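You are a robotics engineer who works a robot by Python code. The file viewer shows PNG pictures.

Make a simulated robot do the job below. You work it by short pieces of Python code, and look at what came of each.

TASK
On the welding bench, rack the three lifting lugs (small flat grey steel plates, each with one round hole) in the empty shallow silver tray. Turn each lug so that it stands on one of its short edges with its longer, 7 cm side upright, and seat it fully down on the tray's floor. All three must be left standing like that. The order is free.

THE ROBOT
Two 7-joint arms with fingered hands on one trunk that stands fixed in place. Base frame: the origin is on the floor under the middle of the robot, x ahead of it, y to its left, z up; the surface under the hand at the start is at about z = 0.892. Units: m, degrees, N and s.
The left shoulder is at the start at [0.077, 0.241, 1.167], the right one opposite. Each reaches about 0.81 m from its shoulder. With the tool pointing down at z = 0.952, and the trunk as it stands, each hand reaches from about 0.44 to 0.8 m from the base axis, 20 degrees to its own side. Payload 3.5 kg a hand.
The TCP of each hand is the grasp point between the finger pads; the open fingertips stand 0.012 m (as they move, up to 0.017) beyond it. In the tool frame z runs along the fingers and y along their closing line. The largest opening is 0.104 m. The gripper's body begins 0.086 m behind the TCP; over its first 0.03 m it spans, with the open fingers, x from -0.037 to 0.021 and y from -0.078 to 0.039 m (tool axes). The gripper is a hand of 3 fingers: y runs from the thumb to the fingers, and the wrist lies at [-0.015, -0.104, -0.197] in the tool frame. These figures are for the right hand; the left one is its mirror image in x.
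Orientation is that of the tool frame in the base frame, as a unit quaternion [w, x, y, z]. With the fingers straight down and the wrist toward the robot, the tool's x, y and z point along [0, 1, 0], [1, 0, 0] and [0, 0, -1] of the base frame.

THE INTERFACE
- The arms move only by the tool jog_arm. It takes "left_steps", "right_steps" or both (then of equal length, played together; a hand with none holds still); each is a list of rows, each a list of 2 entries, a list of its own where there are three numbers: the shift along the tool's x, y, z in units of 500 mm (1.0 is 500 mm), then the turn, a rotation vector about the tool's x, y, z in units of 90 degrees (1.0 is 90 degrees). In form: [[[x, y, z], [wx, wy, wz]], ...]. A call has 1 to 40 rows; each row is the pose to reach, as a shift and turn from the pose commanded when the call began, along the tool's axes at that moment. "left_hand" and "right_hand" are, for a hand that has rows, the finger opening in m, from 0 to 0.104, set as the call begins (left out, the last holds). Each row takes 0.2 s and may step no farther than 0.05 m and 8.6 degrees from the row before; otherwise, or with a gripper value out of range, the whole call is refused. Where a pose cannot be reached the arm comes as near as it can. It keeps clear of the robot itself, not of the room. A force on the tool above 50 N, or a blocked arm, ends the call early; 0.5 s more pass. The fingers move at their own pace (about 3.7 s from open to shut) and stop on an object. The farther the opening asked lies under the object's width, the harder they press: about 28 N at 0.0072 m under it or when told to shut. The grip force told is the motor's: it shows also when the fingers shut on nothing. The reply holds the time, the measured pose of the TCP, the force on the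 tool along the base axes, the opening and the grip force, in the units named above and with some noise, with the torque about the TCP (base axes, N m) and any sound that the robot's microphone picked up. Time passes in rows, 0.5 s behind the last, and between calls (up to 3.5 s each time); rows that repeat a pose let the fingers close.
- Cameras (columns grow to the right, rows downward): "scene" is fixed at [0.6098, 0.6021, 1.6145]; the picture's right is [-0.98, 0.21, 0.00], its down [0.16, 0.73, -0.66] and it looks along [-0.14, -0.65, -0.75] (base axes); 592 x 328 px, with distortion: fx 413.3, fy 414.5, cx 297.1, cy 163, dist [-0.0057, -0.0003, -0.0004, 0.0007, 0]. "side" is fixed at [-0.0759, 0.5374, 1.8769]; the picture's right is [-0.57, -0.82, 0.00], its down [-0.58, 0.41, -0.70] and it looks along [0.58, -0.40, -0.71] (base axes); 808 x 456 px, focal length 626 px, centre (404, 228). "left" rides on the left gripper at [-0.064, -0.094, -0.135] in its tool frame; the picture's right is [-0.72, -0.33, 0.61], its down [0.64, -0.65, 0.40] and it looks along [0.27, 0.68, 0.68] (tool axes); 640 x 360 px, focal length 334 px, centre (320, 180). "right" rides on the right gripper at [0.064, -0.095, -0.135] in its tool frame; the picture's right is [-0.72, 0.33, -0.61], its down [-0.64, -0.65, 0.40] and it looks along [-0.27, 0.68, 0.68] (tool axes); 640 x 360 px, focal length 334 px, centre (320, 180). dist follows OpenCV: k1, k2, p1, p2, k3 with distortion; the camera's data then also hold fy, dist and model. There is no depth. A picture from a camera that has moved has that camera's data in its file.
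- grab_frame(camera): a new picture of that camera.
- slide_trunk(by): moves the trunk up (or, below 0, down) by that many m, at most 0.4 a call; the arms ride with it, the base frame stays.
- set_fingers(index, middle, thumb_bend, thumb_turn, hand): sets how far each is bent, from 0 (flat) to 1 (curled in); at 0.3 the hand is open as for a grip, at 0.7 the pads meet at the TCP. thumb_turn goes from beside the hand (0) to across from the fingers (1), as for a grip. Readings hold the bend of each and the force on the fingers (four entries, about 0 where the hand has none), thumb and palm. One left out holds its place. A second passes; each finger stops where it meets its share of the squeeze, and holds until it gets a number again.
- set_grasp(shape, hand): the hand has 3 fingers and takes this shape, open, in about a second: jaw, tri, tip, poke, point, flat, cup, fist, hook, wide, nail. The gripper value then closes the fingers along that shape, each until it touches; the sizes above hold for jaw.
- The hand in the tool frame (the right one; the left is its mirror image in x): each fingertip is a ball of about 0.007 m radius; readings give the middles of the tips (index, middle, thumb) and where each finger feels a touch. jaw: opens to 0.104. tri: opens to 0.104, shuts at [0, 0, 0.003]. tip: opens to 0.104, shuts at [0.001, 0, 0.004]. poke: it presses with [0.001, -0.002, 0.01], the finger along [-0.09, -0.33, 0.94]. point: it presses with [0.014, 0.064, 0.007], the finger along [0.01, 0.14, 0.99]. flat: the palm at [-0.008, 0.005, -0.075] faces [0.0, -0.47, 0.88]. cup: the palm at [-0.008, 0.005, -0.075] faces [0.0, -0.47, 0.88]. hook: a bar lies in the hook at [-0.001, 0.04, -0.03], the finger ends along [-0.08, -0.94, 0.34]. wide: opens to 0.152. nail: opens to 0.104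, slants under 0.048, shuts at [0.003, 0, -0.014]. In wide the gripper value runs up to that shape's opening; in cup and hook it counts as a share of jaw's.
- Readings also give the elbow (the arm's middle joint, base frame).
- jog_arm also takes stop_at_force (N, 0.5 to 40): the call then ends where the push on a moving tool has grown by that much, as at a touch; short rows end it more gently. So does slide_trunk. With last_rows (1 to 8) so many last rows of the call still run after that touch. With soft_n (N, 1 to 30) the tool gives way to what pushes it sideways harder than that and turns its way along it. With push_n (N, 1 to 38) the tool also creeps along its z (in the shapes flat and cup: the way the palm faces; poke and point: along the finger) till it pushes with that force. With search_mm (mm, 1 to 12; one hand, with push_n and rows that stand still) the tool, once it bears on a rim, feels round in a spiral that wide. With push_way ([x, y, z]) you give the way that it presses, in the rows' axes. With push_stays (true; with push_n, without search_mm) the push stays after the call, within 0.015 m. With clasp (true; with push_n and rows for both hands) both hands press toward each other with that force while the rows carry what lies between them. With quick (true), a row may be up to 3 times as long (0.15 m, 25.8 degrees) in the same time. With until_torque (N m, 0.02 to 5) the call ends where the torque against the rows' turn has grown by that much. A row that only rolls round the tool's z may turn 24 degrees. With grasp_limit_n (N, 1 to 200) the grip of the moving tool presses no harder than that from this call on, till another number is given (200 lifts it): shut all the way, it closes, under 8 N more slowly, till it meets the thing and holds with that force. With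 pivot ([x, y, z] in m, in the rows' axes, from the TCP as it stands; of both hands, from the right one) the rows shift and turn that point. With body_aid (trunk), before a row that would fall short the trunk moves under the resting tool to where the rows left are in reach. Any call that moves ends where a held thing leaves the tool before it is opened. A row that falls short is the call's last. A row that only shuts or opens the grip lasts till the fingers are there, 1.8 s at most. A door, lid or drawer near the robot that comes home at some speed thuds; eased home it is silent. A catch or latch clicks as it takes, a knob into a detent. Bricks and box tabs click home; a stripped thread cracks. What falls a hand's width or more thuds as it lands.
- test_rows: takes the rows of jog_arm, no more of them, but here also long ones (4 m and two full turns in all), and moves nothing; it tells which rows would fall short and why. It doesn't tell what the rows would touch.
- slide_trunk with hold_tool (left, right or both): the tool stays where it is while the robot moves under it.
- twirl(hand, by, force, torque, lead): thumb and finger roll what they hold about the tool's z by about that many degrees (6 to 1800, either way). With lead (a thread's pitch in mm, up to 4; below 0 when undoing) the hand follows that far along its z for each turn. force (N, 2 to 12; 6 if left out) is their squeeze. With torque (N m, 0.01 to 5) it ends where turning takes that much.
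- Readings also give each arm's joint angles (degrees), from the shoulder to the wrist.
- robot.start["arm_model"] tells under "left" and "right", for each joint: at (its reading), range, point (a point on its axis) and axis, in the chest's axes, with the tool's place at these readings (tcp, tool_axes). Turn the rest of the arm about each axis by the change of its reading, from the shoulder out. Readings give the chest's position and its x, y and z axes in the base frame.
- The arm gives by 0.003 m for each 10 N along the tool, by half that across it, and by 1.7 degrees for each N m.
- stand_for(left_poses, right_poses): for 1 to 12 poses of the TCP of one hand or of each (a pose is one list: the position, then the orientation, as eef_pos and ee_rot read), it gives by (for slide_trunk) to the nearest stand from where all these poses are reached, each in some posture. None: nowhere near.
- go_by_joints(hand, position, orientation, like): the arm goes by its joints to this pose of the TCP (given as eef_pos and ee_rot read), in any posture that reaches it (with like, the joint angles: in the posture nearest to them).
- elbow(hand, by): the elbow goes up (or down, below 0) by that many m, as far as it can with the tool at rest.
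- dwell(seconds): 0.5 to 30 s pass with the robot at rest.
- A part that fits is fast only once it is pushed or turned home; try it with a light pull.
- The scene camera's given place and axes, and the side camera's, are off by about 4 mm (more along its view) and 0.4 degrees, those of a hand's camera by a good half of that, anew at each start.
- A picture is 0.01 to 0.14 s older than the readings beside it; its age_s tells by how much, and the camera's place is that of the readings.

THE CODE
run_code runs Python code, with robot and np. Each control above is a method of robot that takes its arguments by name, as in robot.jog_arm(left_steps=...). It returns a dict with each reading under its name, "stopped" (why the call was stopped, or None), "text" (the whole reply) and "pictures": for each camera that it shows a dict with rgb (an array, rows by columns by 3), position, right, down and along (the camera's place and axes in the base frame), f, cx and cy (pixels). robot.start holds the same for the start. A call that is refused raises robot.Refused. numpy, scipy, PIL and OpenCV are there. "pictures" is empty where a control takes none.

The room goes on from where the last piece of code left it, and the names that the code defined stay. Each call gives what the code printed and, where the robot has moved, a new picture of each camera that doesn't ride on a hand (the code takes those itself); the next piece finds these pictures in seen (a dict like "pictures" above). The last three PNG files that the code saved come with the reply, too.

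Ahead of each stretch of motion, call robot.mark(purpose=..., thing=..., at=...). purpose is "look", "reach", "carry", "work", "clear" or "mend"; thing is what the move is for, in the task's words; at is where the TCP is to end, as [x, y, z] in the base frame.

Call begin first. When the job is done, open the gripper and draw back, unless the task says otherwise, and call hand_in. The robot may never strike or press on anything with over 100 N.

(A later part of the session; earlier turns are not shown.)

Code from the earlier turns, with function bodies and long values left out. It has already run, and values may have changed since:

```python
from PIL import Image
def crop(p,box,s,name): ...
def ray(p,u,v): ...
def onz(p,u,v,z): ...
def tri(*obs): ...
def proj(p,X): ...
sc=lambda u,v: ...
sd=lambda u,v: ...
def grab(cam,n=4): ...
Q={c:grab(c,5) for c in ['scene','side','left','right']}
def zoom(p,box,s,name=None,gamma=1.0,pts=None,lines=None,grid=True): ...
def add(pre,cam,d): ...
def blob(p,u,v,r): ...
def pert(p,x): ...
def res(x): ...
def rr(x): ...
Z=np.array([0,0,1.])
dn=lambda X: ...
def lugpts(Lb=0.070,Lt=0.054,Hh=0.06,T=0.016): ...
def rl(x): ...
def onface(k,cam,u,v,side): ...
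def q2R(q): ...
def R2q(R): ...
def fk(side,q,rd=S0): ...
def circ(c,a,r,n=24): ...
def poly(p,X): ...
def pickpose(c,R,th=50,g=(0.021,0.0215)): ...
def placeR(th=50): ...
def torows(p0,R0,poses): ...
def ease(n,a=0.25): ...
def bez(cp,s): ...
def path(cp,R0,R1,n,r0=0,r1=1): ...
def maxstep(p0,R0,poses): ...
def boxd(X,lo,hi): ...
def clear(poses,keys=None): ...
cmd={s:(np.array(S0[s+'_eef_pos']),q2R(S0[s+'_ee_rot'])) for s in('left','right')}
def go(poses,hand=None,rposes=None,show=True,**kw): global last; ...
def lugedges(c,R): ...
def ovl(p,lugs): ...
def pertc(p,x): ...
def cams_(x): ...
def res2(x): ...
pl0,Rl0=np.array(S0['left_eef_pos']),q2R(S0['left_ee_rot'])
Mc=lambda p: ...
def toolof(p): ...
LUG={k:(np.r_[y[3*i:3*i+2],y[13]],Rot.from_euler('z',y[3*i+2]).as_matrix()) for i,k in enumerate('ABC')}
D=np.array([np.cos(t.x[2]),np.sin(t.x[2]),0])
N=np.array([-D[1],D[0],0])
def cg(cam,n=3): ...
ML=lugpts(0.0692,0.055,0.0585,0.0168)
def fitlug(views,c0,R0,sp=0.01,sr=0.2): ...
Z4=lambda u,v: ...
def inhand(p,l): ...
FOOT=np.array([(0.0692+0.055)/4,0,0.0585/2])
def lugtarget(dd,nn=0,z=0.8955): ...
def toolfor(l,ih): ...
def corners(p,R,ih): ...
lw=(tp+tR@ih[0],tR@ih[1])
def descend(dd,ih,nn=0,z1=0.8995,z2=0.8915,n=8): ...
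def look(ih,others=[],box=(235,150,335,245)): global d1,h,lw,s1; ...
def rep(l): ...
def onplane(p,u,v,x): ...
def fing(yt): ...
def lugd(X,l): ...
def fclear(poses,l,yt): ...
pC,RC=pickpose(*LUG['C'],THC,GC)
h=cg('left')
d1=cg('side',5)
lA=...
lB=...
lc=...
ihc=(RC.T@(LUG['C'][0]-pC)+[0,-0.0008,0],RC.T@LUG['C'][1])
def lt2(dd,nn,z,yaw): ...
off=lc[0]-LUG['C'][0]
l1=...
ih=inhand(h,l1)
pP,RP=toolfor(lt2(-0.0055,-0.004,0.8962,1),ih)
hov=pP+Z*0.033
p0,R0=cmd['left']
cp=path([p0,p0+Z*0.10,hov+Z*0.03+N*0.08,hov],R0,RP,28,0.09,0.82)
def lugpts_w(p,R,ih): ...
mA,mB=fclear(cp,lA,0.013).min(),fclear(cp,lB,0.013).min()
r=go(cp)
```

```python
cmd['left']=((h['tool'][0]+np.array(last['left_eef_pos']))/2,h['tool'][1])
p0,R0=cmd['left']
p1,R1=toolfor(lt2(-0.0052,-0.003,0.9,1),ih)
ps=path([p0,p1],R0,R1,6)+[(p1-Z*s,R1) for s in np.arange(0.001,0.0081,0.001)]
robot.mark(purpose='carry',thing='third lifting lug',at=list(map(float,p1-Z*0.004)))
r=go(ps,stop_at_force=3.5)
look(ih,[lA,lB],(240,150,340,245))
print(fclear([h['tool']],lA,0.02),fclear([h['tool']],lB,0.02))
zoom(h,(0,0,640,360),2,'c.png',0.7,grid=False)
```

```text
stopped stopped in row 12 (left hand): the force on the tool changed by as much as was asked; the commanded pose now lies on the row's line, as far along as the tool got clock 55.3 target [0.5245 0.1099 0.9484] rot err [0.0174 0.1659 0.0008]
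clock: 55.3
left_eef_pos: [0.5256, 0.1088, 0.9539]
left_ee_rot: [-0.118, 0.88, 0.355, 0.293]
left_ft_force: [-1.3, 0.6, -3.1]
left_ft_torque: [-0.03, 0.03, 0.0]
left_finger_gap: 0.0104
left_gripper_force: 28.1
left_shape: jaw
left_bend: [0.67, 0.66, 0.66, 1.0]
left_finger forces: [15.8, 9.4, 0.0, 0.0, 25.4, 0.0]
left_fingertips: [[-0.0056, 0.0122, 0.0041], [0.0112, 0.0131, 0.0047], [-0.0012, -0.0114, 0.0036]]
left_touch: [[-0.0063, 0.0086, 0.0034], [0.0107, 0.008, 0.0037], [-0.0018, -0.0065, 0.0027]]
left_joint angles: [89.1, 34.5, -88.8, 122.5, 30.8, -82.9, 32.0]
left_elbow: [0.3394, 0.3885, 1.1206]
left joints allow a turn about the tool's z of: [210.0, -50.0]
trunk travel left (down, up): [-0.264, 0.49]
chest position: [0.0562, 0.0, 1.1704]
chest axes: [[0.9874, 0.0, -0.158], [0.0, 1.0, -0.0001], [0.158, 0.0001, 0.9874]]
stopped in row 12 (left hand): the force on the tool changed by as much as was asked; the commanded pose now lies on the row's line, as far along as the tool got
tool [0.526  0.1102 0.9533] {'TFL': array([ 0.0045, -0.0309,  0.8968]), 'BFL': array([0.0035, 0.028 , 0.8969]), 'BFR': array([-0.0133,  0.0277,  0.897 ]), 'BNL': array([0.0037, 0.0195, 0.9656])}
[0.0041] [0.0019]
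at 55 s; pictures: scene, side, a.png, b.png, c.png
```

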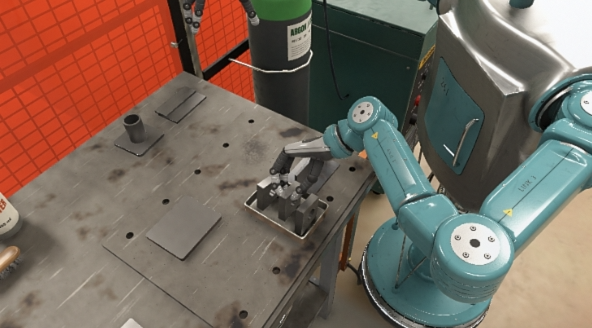

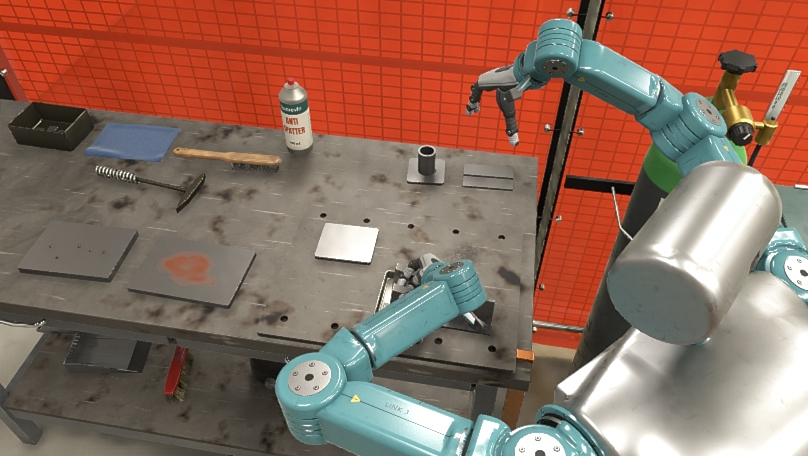

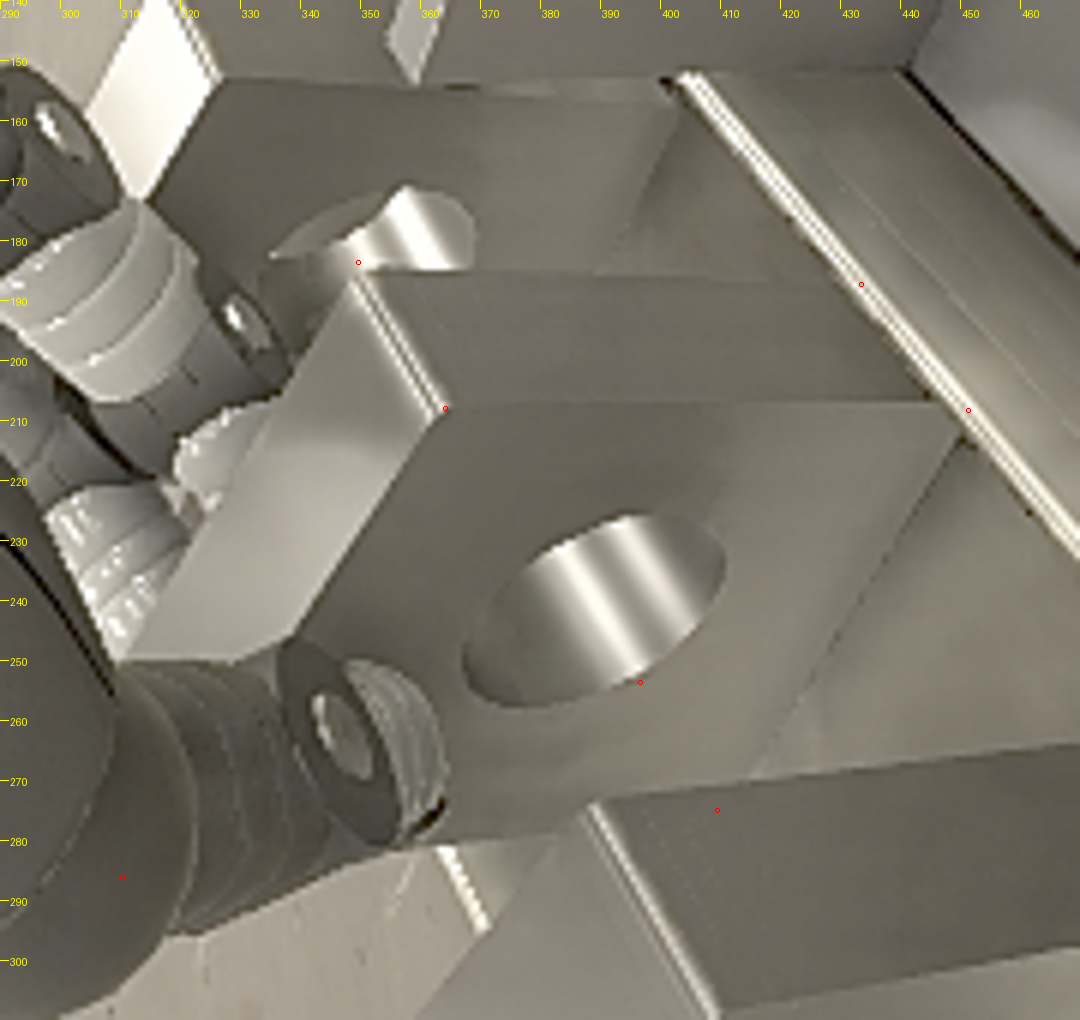

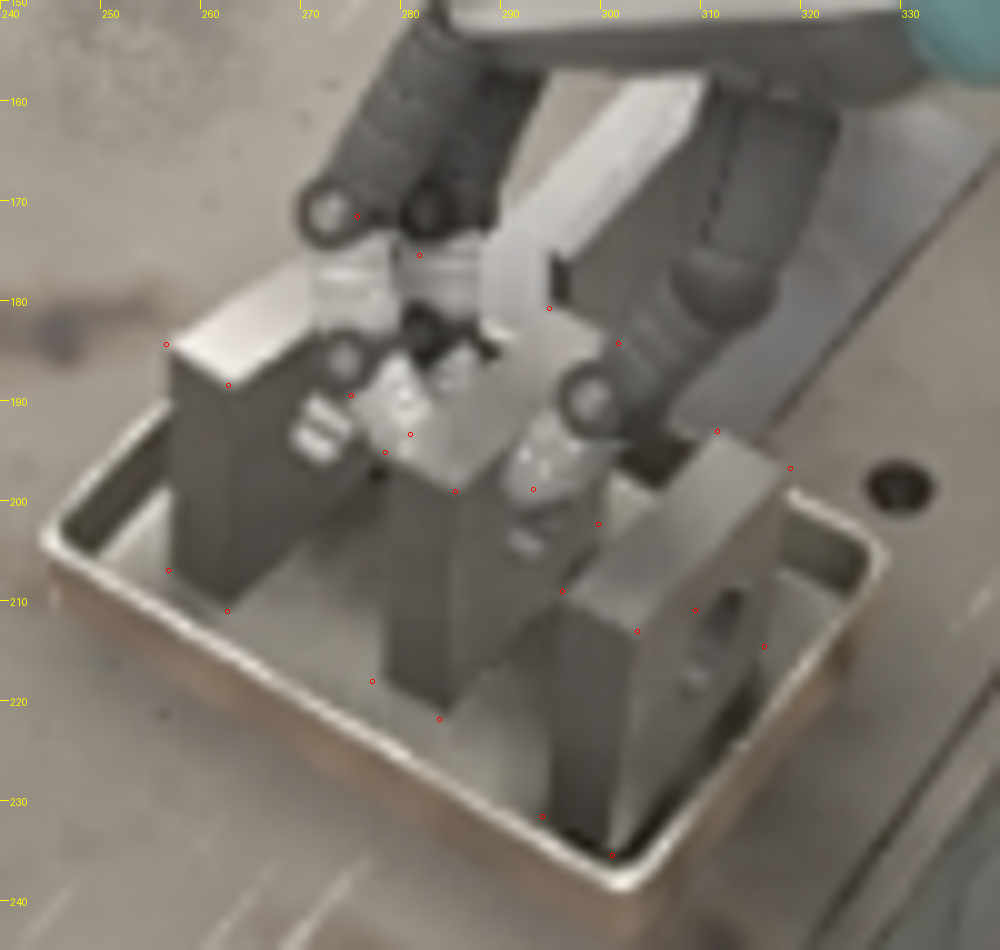

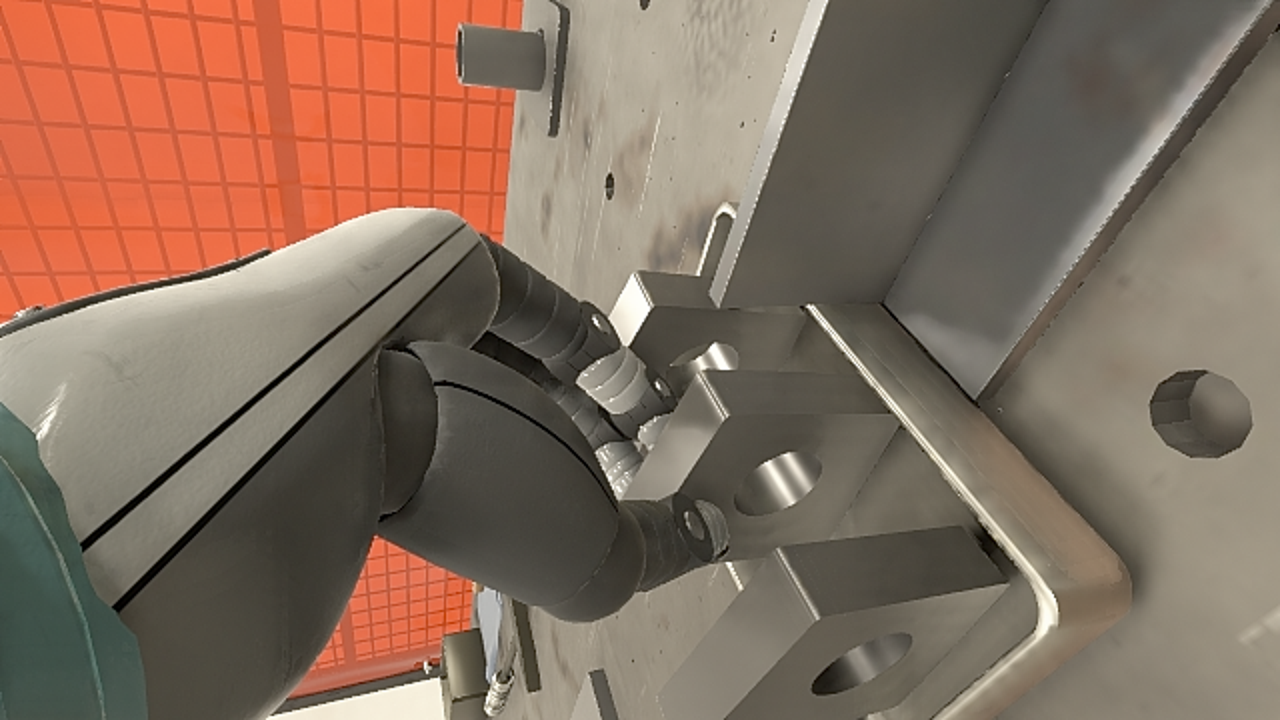

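```python
cmd['left']=((h['tool'][0]+cmd['left'][0])/2,cmd['left'][1])
p0,R0=cmd['left'];p1=p0-Z*0.0008;p2=p0+D*0.001
robot.mark(purpose='clear',thing='third lifting lug',at=list(map(float,p2)))
r=go([(p1,R0),(p1+D*0.0005,R0),(p1+D*0.001,R0),(p1+D*0.001,R0)],0.024)
look(ih,[lA,lB],(240,150,340,245))
```

```text
stopped None clock 57.0 target [0.5265 0.1088 0.9528] rot err [ 0.0064  0.1209 -0.155 ]
clock: 57.0
left_eef_pos: [0.5253, 0.1077, 0.9538]
left_ee_rot: [-0.118, 0.879, 0.356, 0.294]
left_ft_force: [0.8, 0.1, -0.9]
left_ft_torque: [-0.01, -0.02, -0.01]
left_finger_gap: 0.026
left_gripper_force: 0.1
left_shape: jaw
left_bend: [0.61, 0.61, 0.6, 1.0]
left_finger forces: [0.0, 0.0, 0.1, 0.0, 0.1, 0.0]
left_fingertips: [[-0.0056, 0.0184, 0.0041], [0.0112, 0.0193, 0.0047], [0.0004, -0.0202, 0.0036]]
left_joint angles: [89.0, 34.3, -88.8, 122.4, 30.6, -83.0, 32.1]
left_elbow: [0.3409, 0.386, 1.1226]
left joints allow a turn about the tool's z of: [210.0, -50.0]
trunk travel left (down, up): [-0.264, 0.49]
chest position: [0.056, -0.0001, 1.1704]
chest axes: [[0.9875, 0.0, -0.1578], [0.0, 1.0, 0.0], [0.1578, 0.0, 0.9875]]
tool [0.5254 0.1089 0.9535] {'TFL': array([ 0.0051, -0.0322,  0.897 ]), 'BFL': array([0.004 , 0.0267, 0.8972]), 'BFR': array([-0.0128,  0.0264,  0.8972]), 'BNL': array([0.0042, 0.0182, 0.9659])}
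at 57 s; pictures: scene, side, a.png, b.png
```

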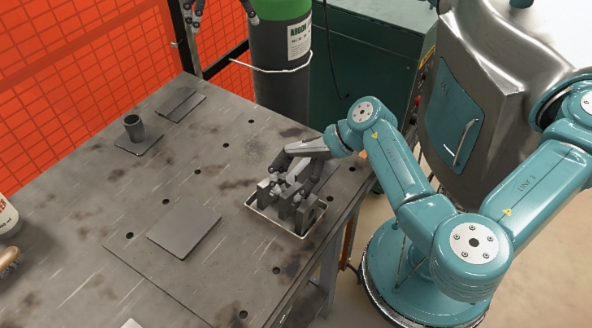

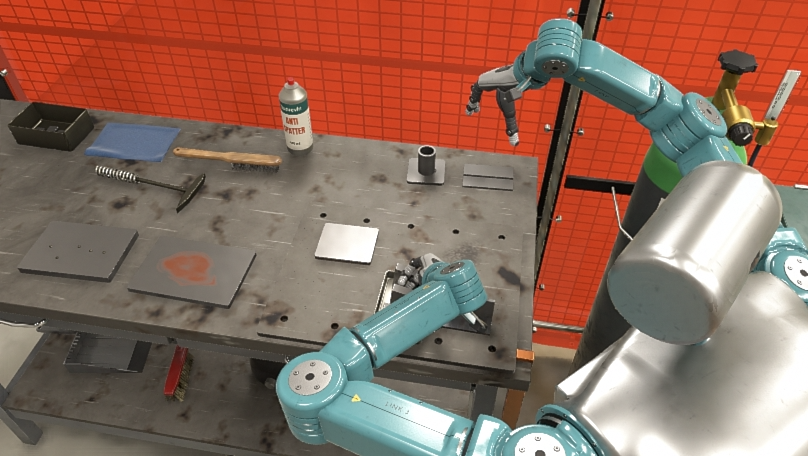

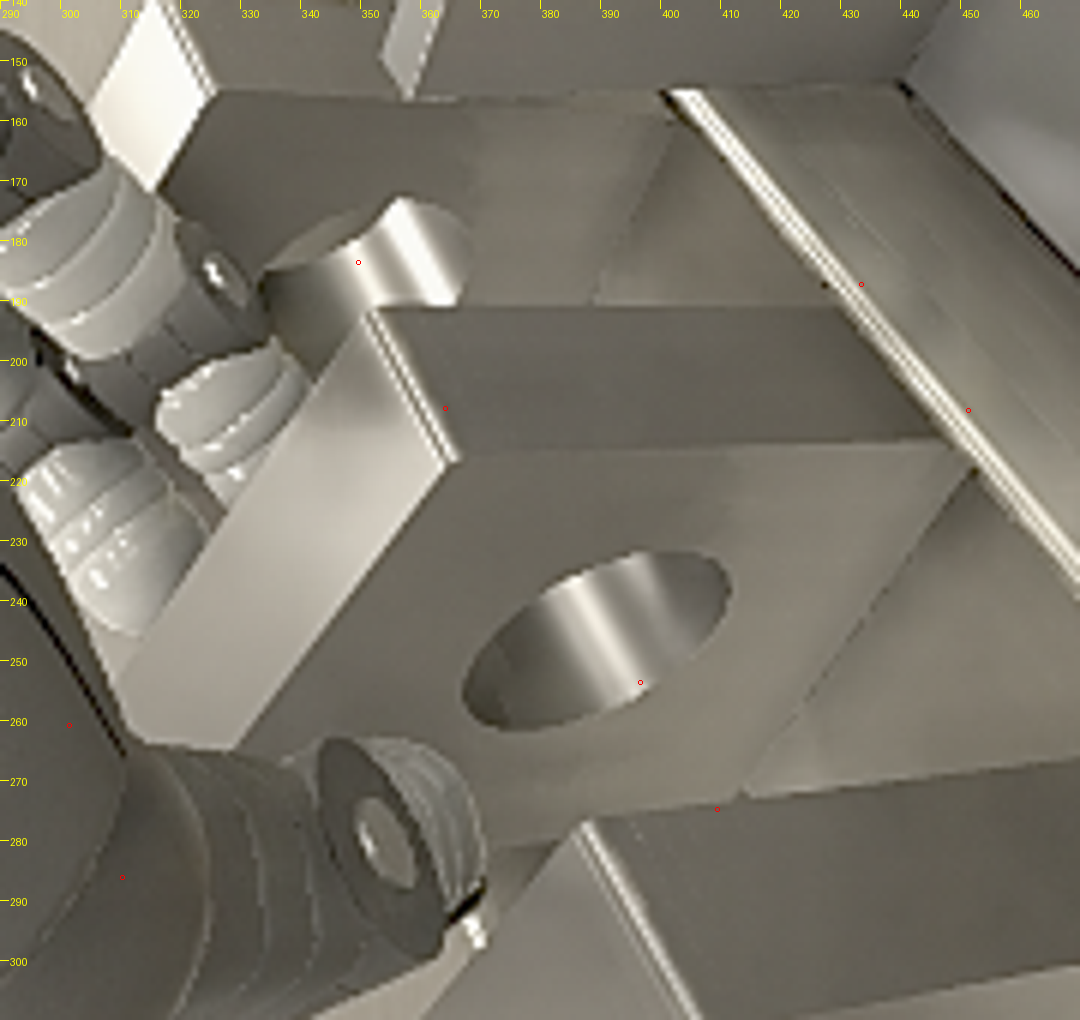

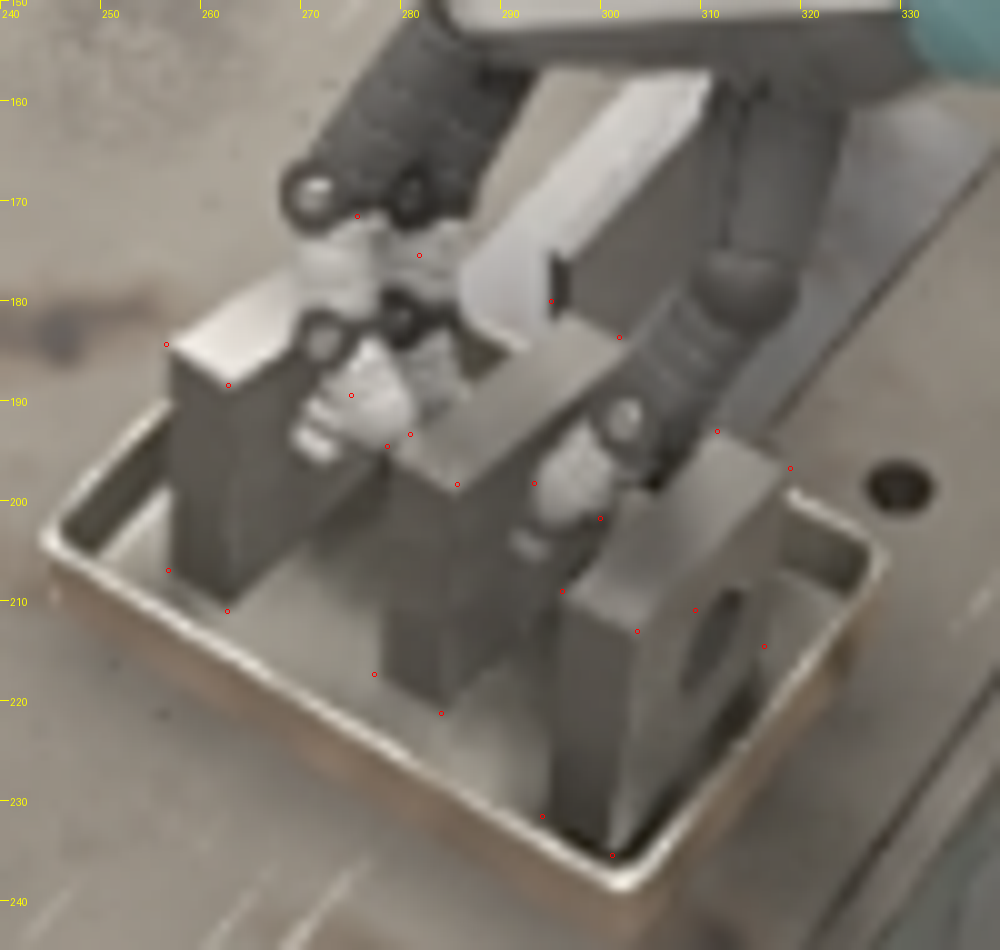

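```python
p0,R0=cmd['left'];up=p0+Z*0.05-N*0.006
home=np.array([0.46,0.34,1.11])
a1=path([p0,up],R0,R0,6);a2=path([up,up+Z*0.07+np.array([0,0.02,0]),home],R0,Rl0,15)
tt=robot.test_rows(left_steps=torows(p0,R0,a1+a2))['text'];print(tt,maxstep(p0,R0,a1+a2))
assert tt.startswith('every row')
robot.mark(purpose='clear',thing='third lifting lug',at=list(map(float,home)))
r=go(a1,show=False);print(r['stopped'],r['left_finger forces'],r['left_ft_force'])
if not r['stopped']: r=go(a2,0.104)
s1=cg('scene',5);zoom(s1,(240,155,340,250),10,'a.png',0.7)
d1=cg('side',5);zoom(d1,(362,255,442,350),10,'b.png',0.7)
h=cg('left');zoom(h,(0,0,640,360),2,'c.png',0.8,grid=False)
```

```text
every row is in reach
left fingertips at the last pose, as now bent (base frame): [[0.477, 0.333, 1.106], [0.477, 0.35, 1.106], [0.438, 0.339, 1.107]] (np.float64(0.023364797374987072), np.float64(4.939196240775642))
None [0.1, 0.0, 0.0, 0.0, 0.0, 0.0] [-0.8, -0.8, -0.3]
stopped None clock 62.1 target [0.46 0.34 1.11] rot err [-0.1623 -0.1622 -0.2428]
clock: 62.1
left_eef_pos: [0.4577, 0.3393, 1.1094]
left_ee_rot: [0.002, 0.706, 0.708, -0.001]
left_ft_force: [-0.9, 0.5, 0.3]
left_ft_torque: [-0.02, 0.0, 0.02]
left_finger_gap: 0.0975
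left_gripper_force: 0.0
left_shape: jaw
left_bend: [0.3, 0.3, 0.33, 0.97]
left_finger forces: [0.0, 0.1, 0.1, 0.0, 0.0, 0.0]
left_fingertips: [[-0.0072, 0.0585, 0.0026], [0.0112, 0.059, 0.004], [0.0, -0.0583, 0.0027]]
left_joint angles: [95.2, 75.5, -55.4, 122.2, 79.1, -90.5, 44.0]
left_elbow: [0.1738, 0.5269, 1.1754]
left joints allow a turn about the tool's z of: [160.0, -150.0]
trunk travel left (down, up): [-0.264, 0.49]
chest position: [0.056, 0.0, 1.1704]
chest axes: [[0.9875, 0.0, -0.1579], [0.0, 1.0, 0.0], [0.1579, 0.0001, 0.9875]]
at 65 s; pictures: scene, side, a.png, b.png, c.png
```

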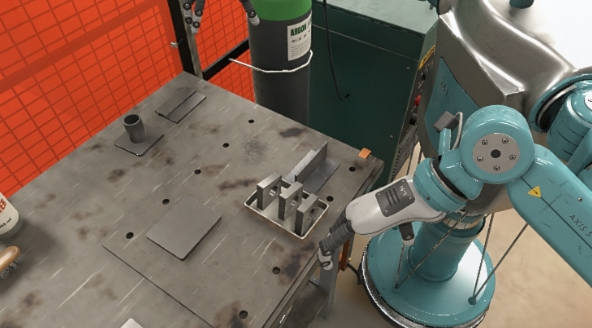

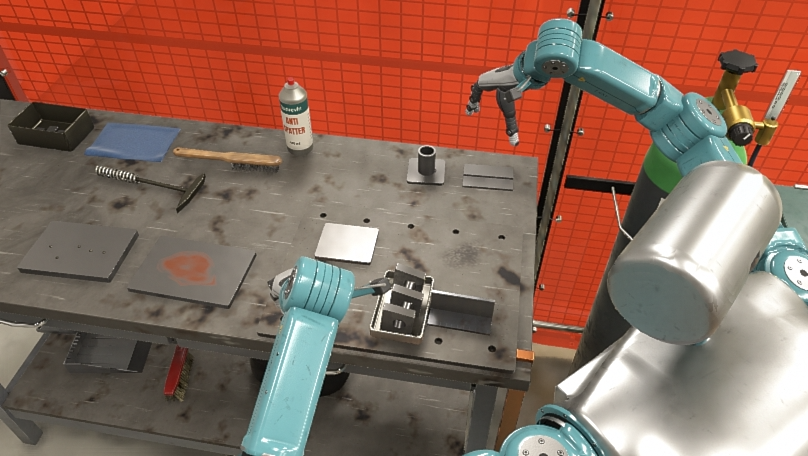

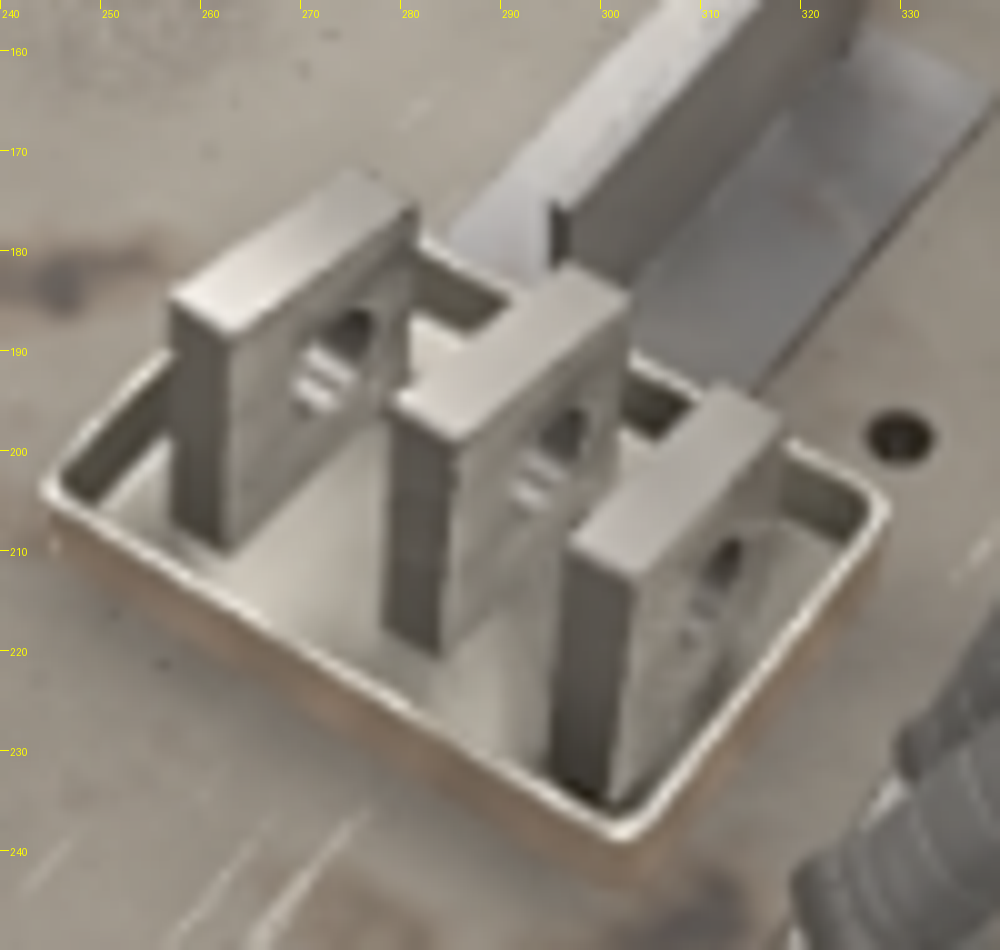

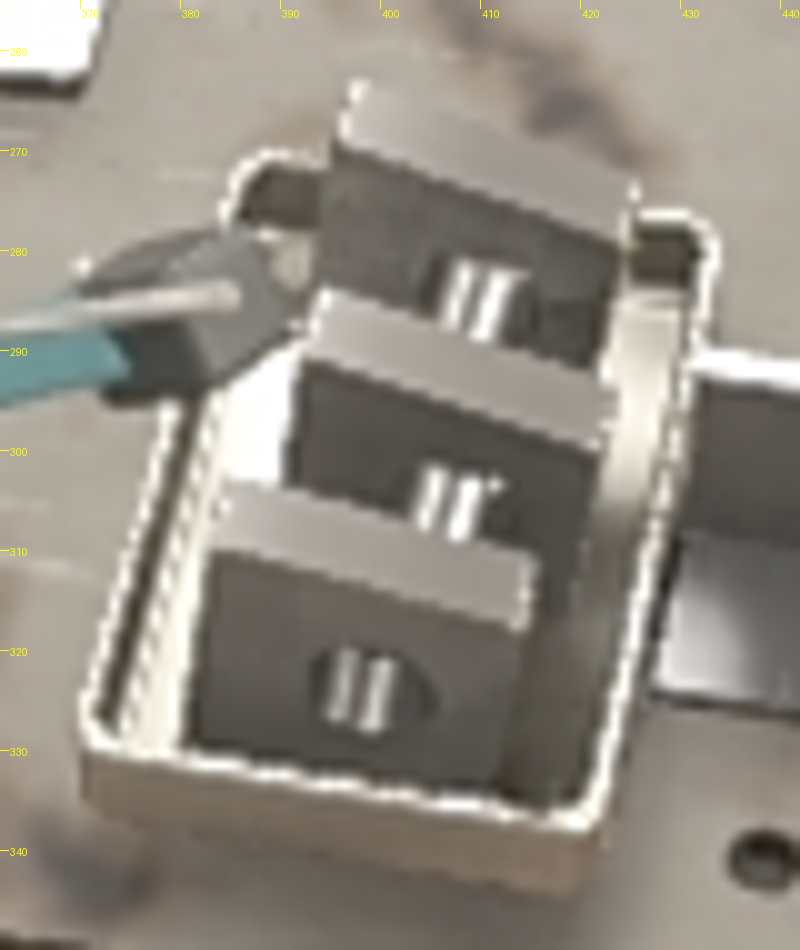

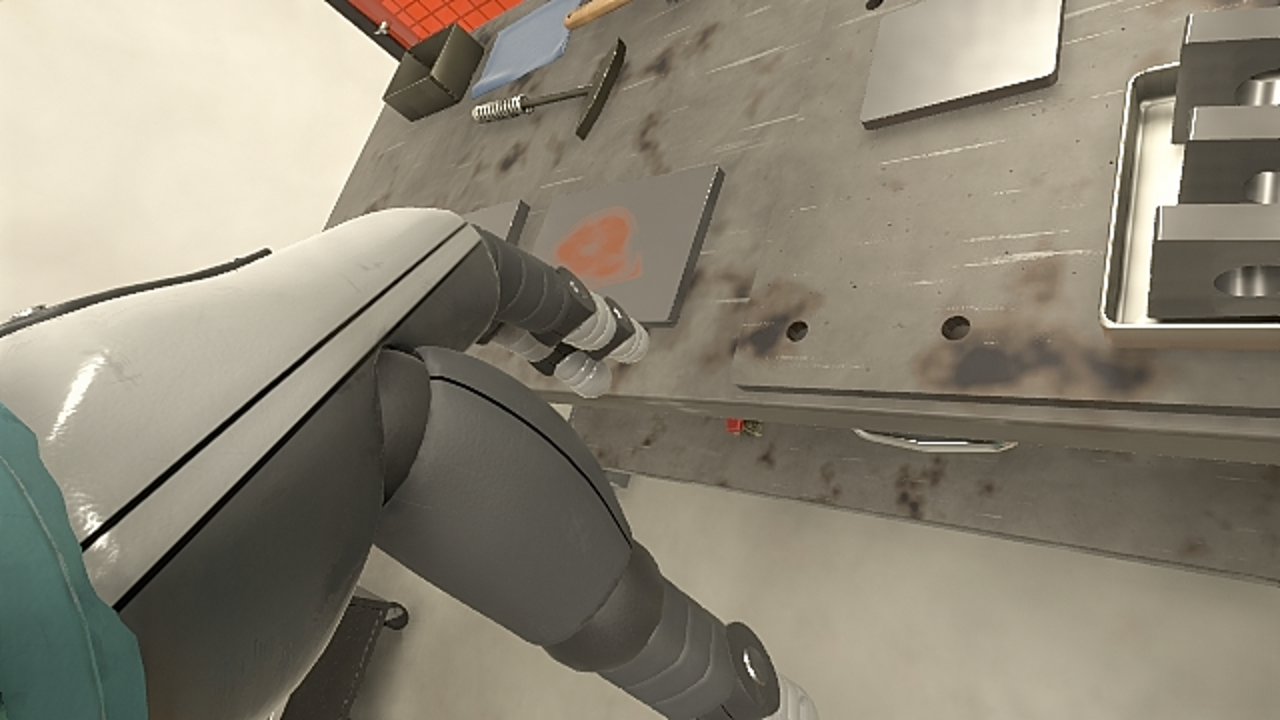

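```python
lC=fitlug([(s1,dict(BNL=(278.6,195),BNR=(285.7,199.2),TNL=(296.3,180.8),TNR=(303,184.8),BFL=(277.8,217.3),BFR=(284.2,221.2))),
 (d1,dict(BNL=(393.8,283.5),BNR=(392,290.3),TNL=(423.7,292.8),TNR=(422,300.2)))],*lt2(-0.005,-0.003,0.896,0));rep(lC)
for nm,l in(('A',lA),('B',lB),('C',lC)): print(nm,'long side off vertical',np.degrees(np.arccos(abs(l[1][2,0]))),'foot',dn(l[0]+l[1]@FOOT))
zoom(s1,(240,155,340,250),9,'a.png',0.7,lines=ovl(s1,[lA,lB,lC]))
df=np.abs(d1['rgb']-Q['side']['rgb']).mean(2);Image.fromarray(np.clip(df*4,0,255).astype(np.uint8)).save('b.png')
df=np.abs(s1['rgb']-Q['scene']['rgb']).mean(2);Image.fromarray(np.clip(df*4,0,255).astype(np.uint8)).save('c.png')
```

```text
shift(lug axes) [0.0003 0.0008 0.0003] rot [ 1.5803 -1.2363  0.5677] rms px 0.14477332292004655
{'TFL': array([ 0.0028, -0.0337,  0.8969]), 'TFR': array([-0.014 , -0.0332,  0.8968]), 'BFL': array([0.0045, 0.0252, 0.8956]), 'BFR': array([-0.0123,  0.0257,  0.8955]), 'BNL': array([0.0038, 0.0183, 0.9645])}
off about D,N,Z -1.236271702799891 -0.3732091457785689 -1.6372050384148218
A long side off vertical 6.3238047520171685 foot [0.0455 0.001  0.896 ]
B long side off vertical 6.559552101496933 foot [-0.0507  0.0041  0.8961]
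C long side off vertical 5.70257312056659 foot [-0.0048 -0.004   0.8962]
at 65 s; pictures: a.png, b.png, c.png
```

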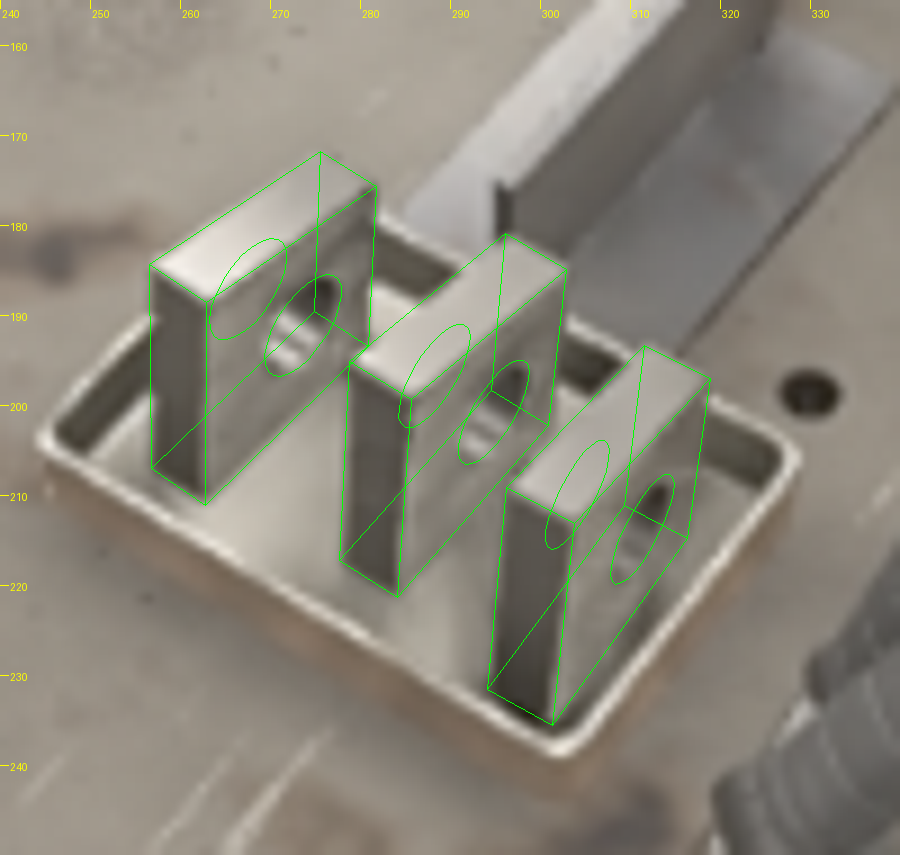

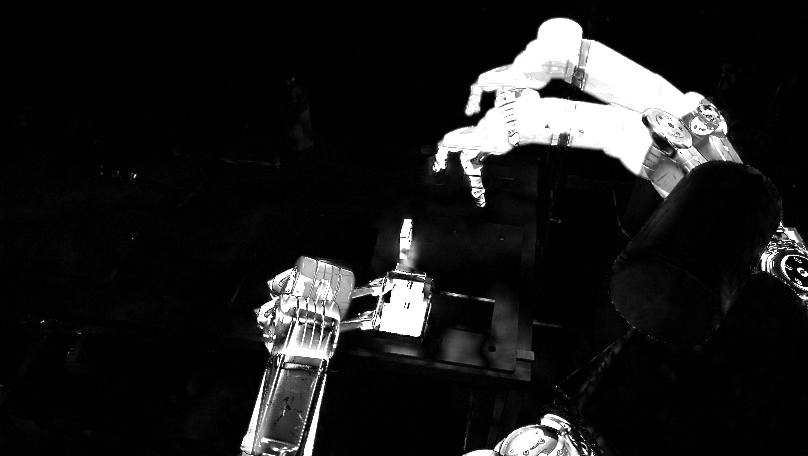

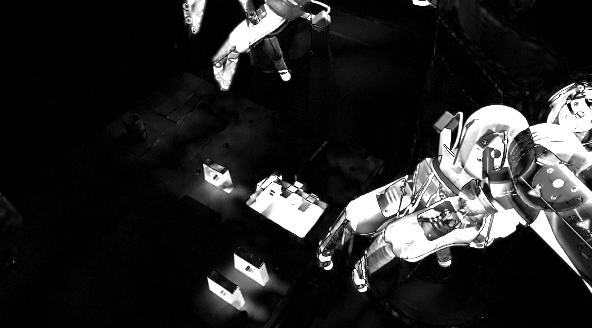

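Request:
hand_in()

```text
Handed in.
```

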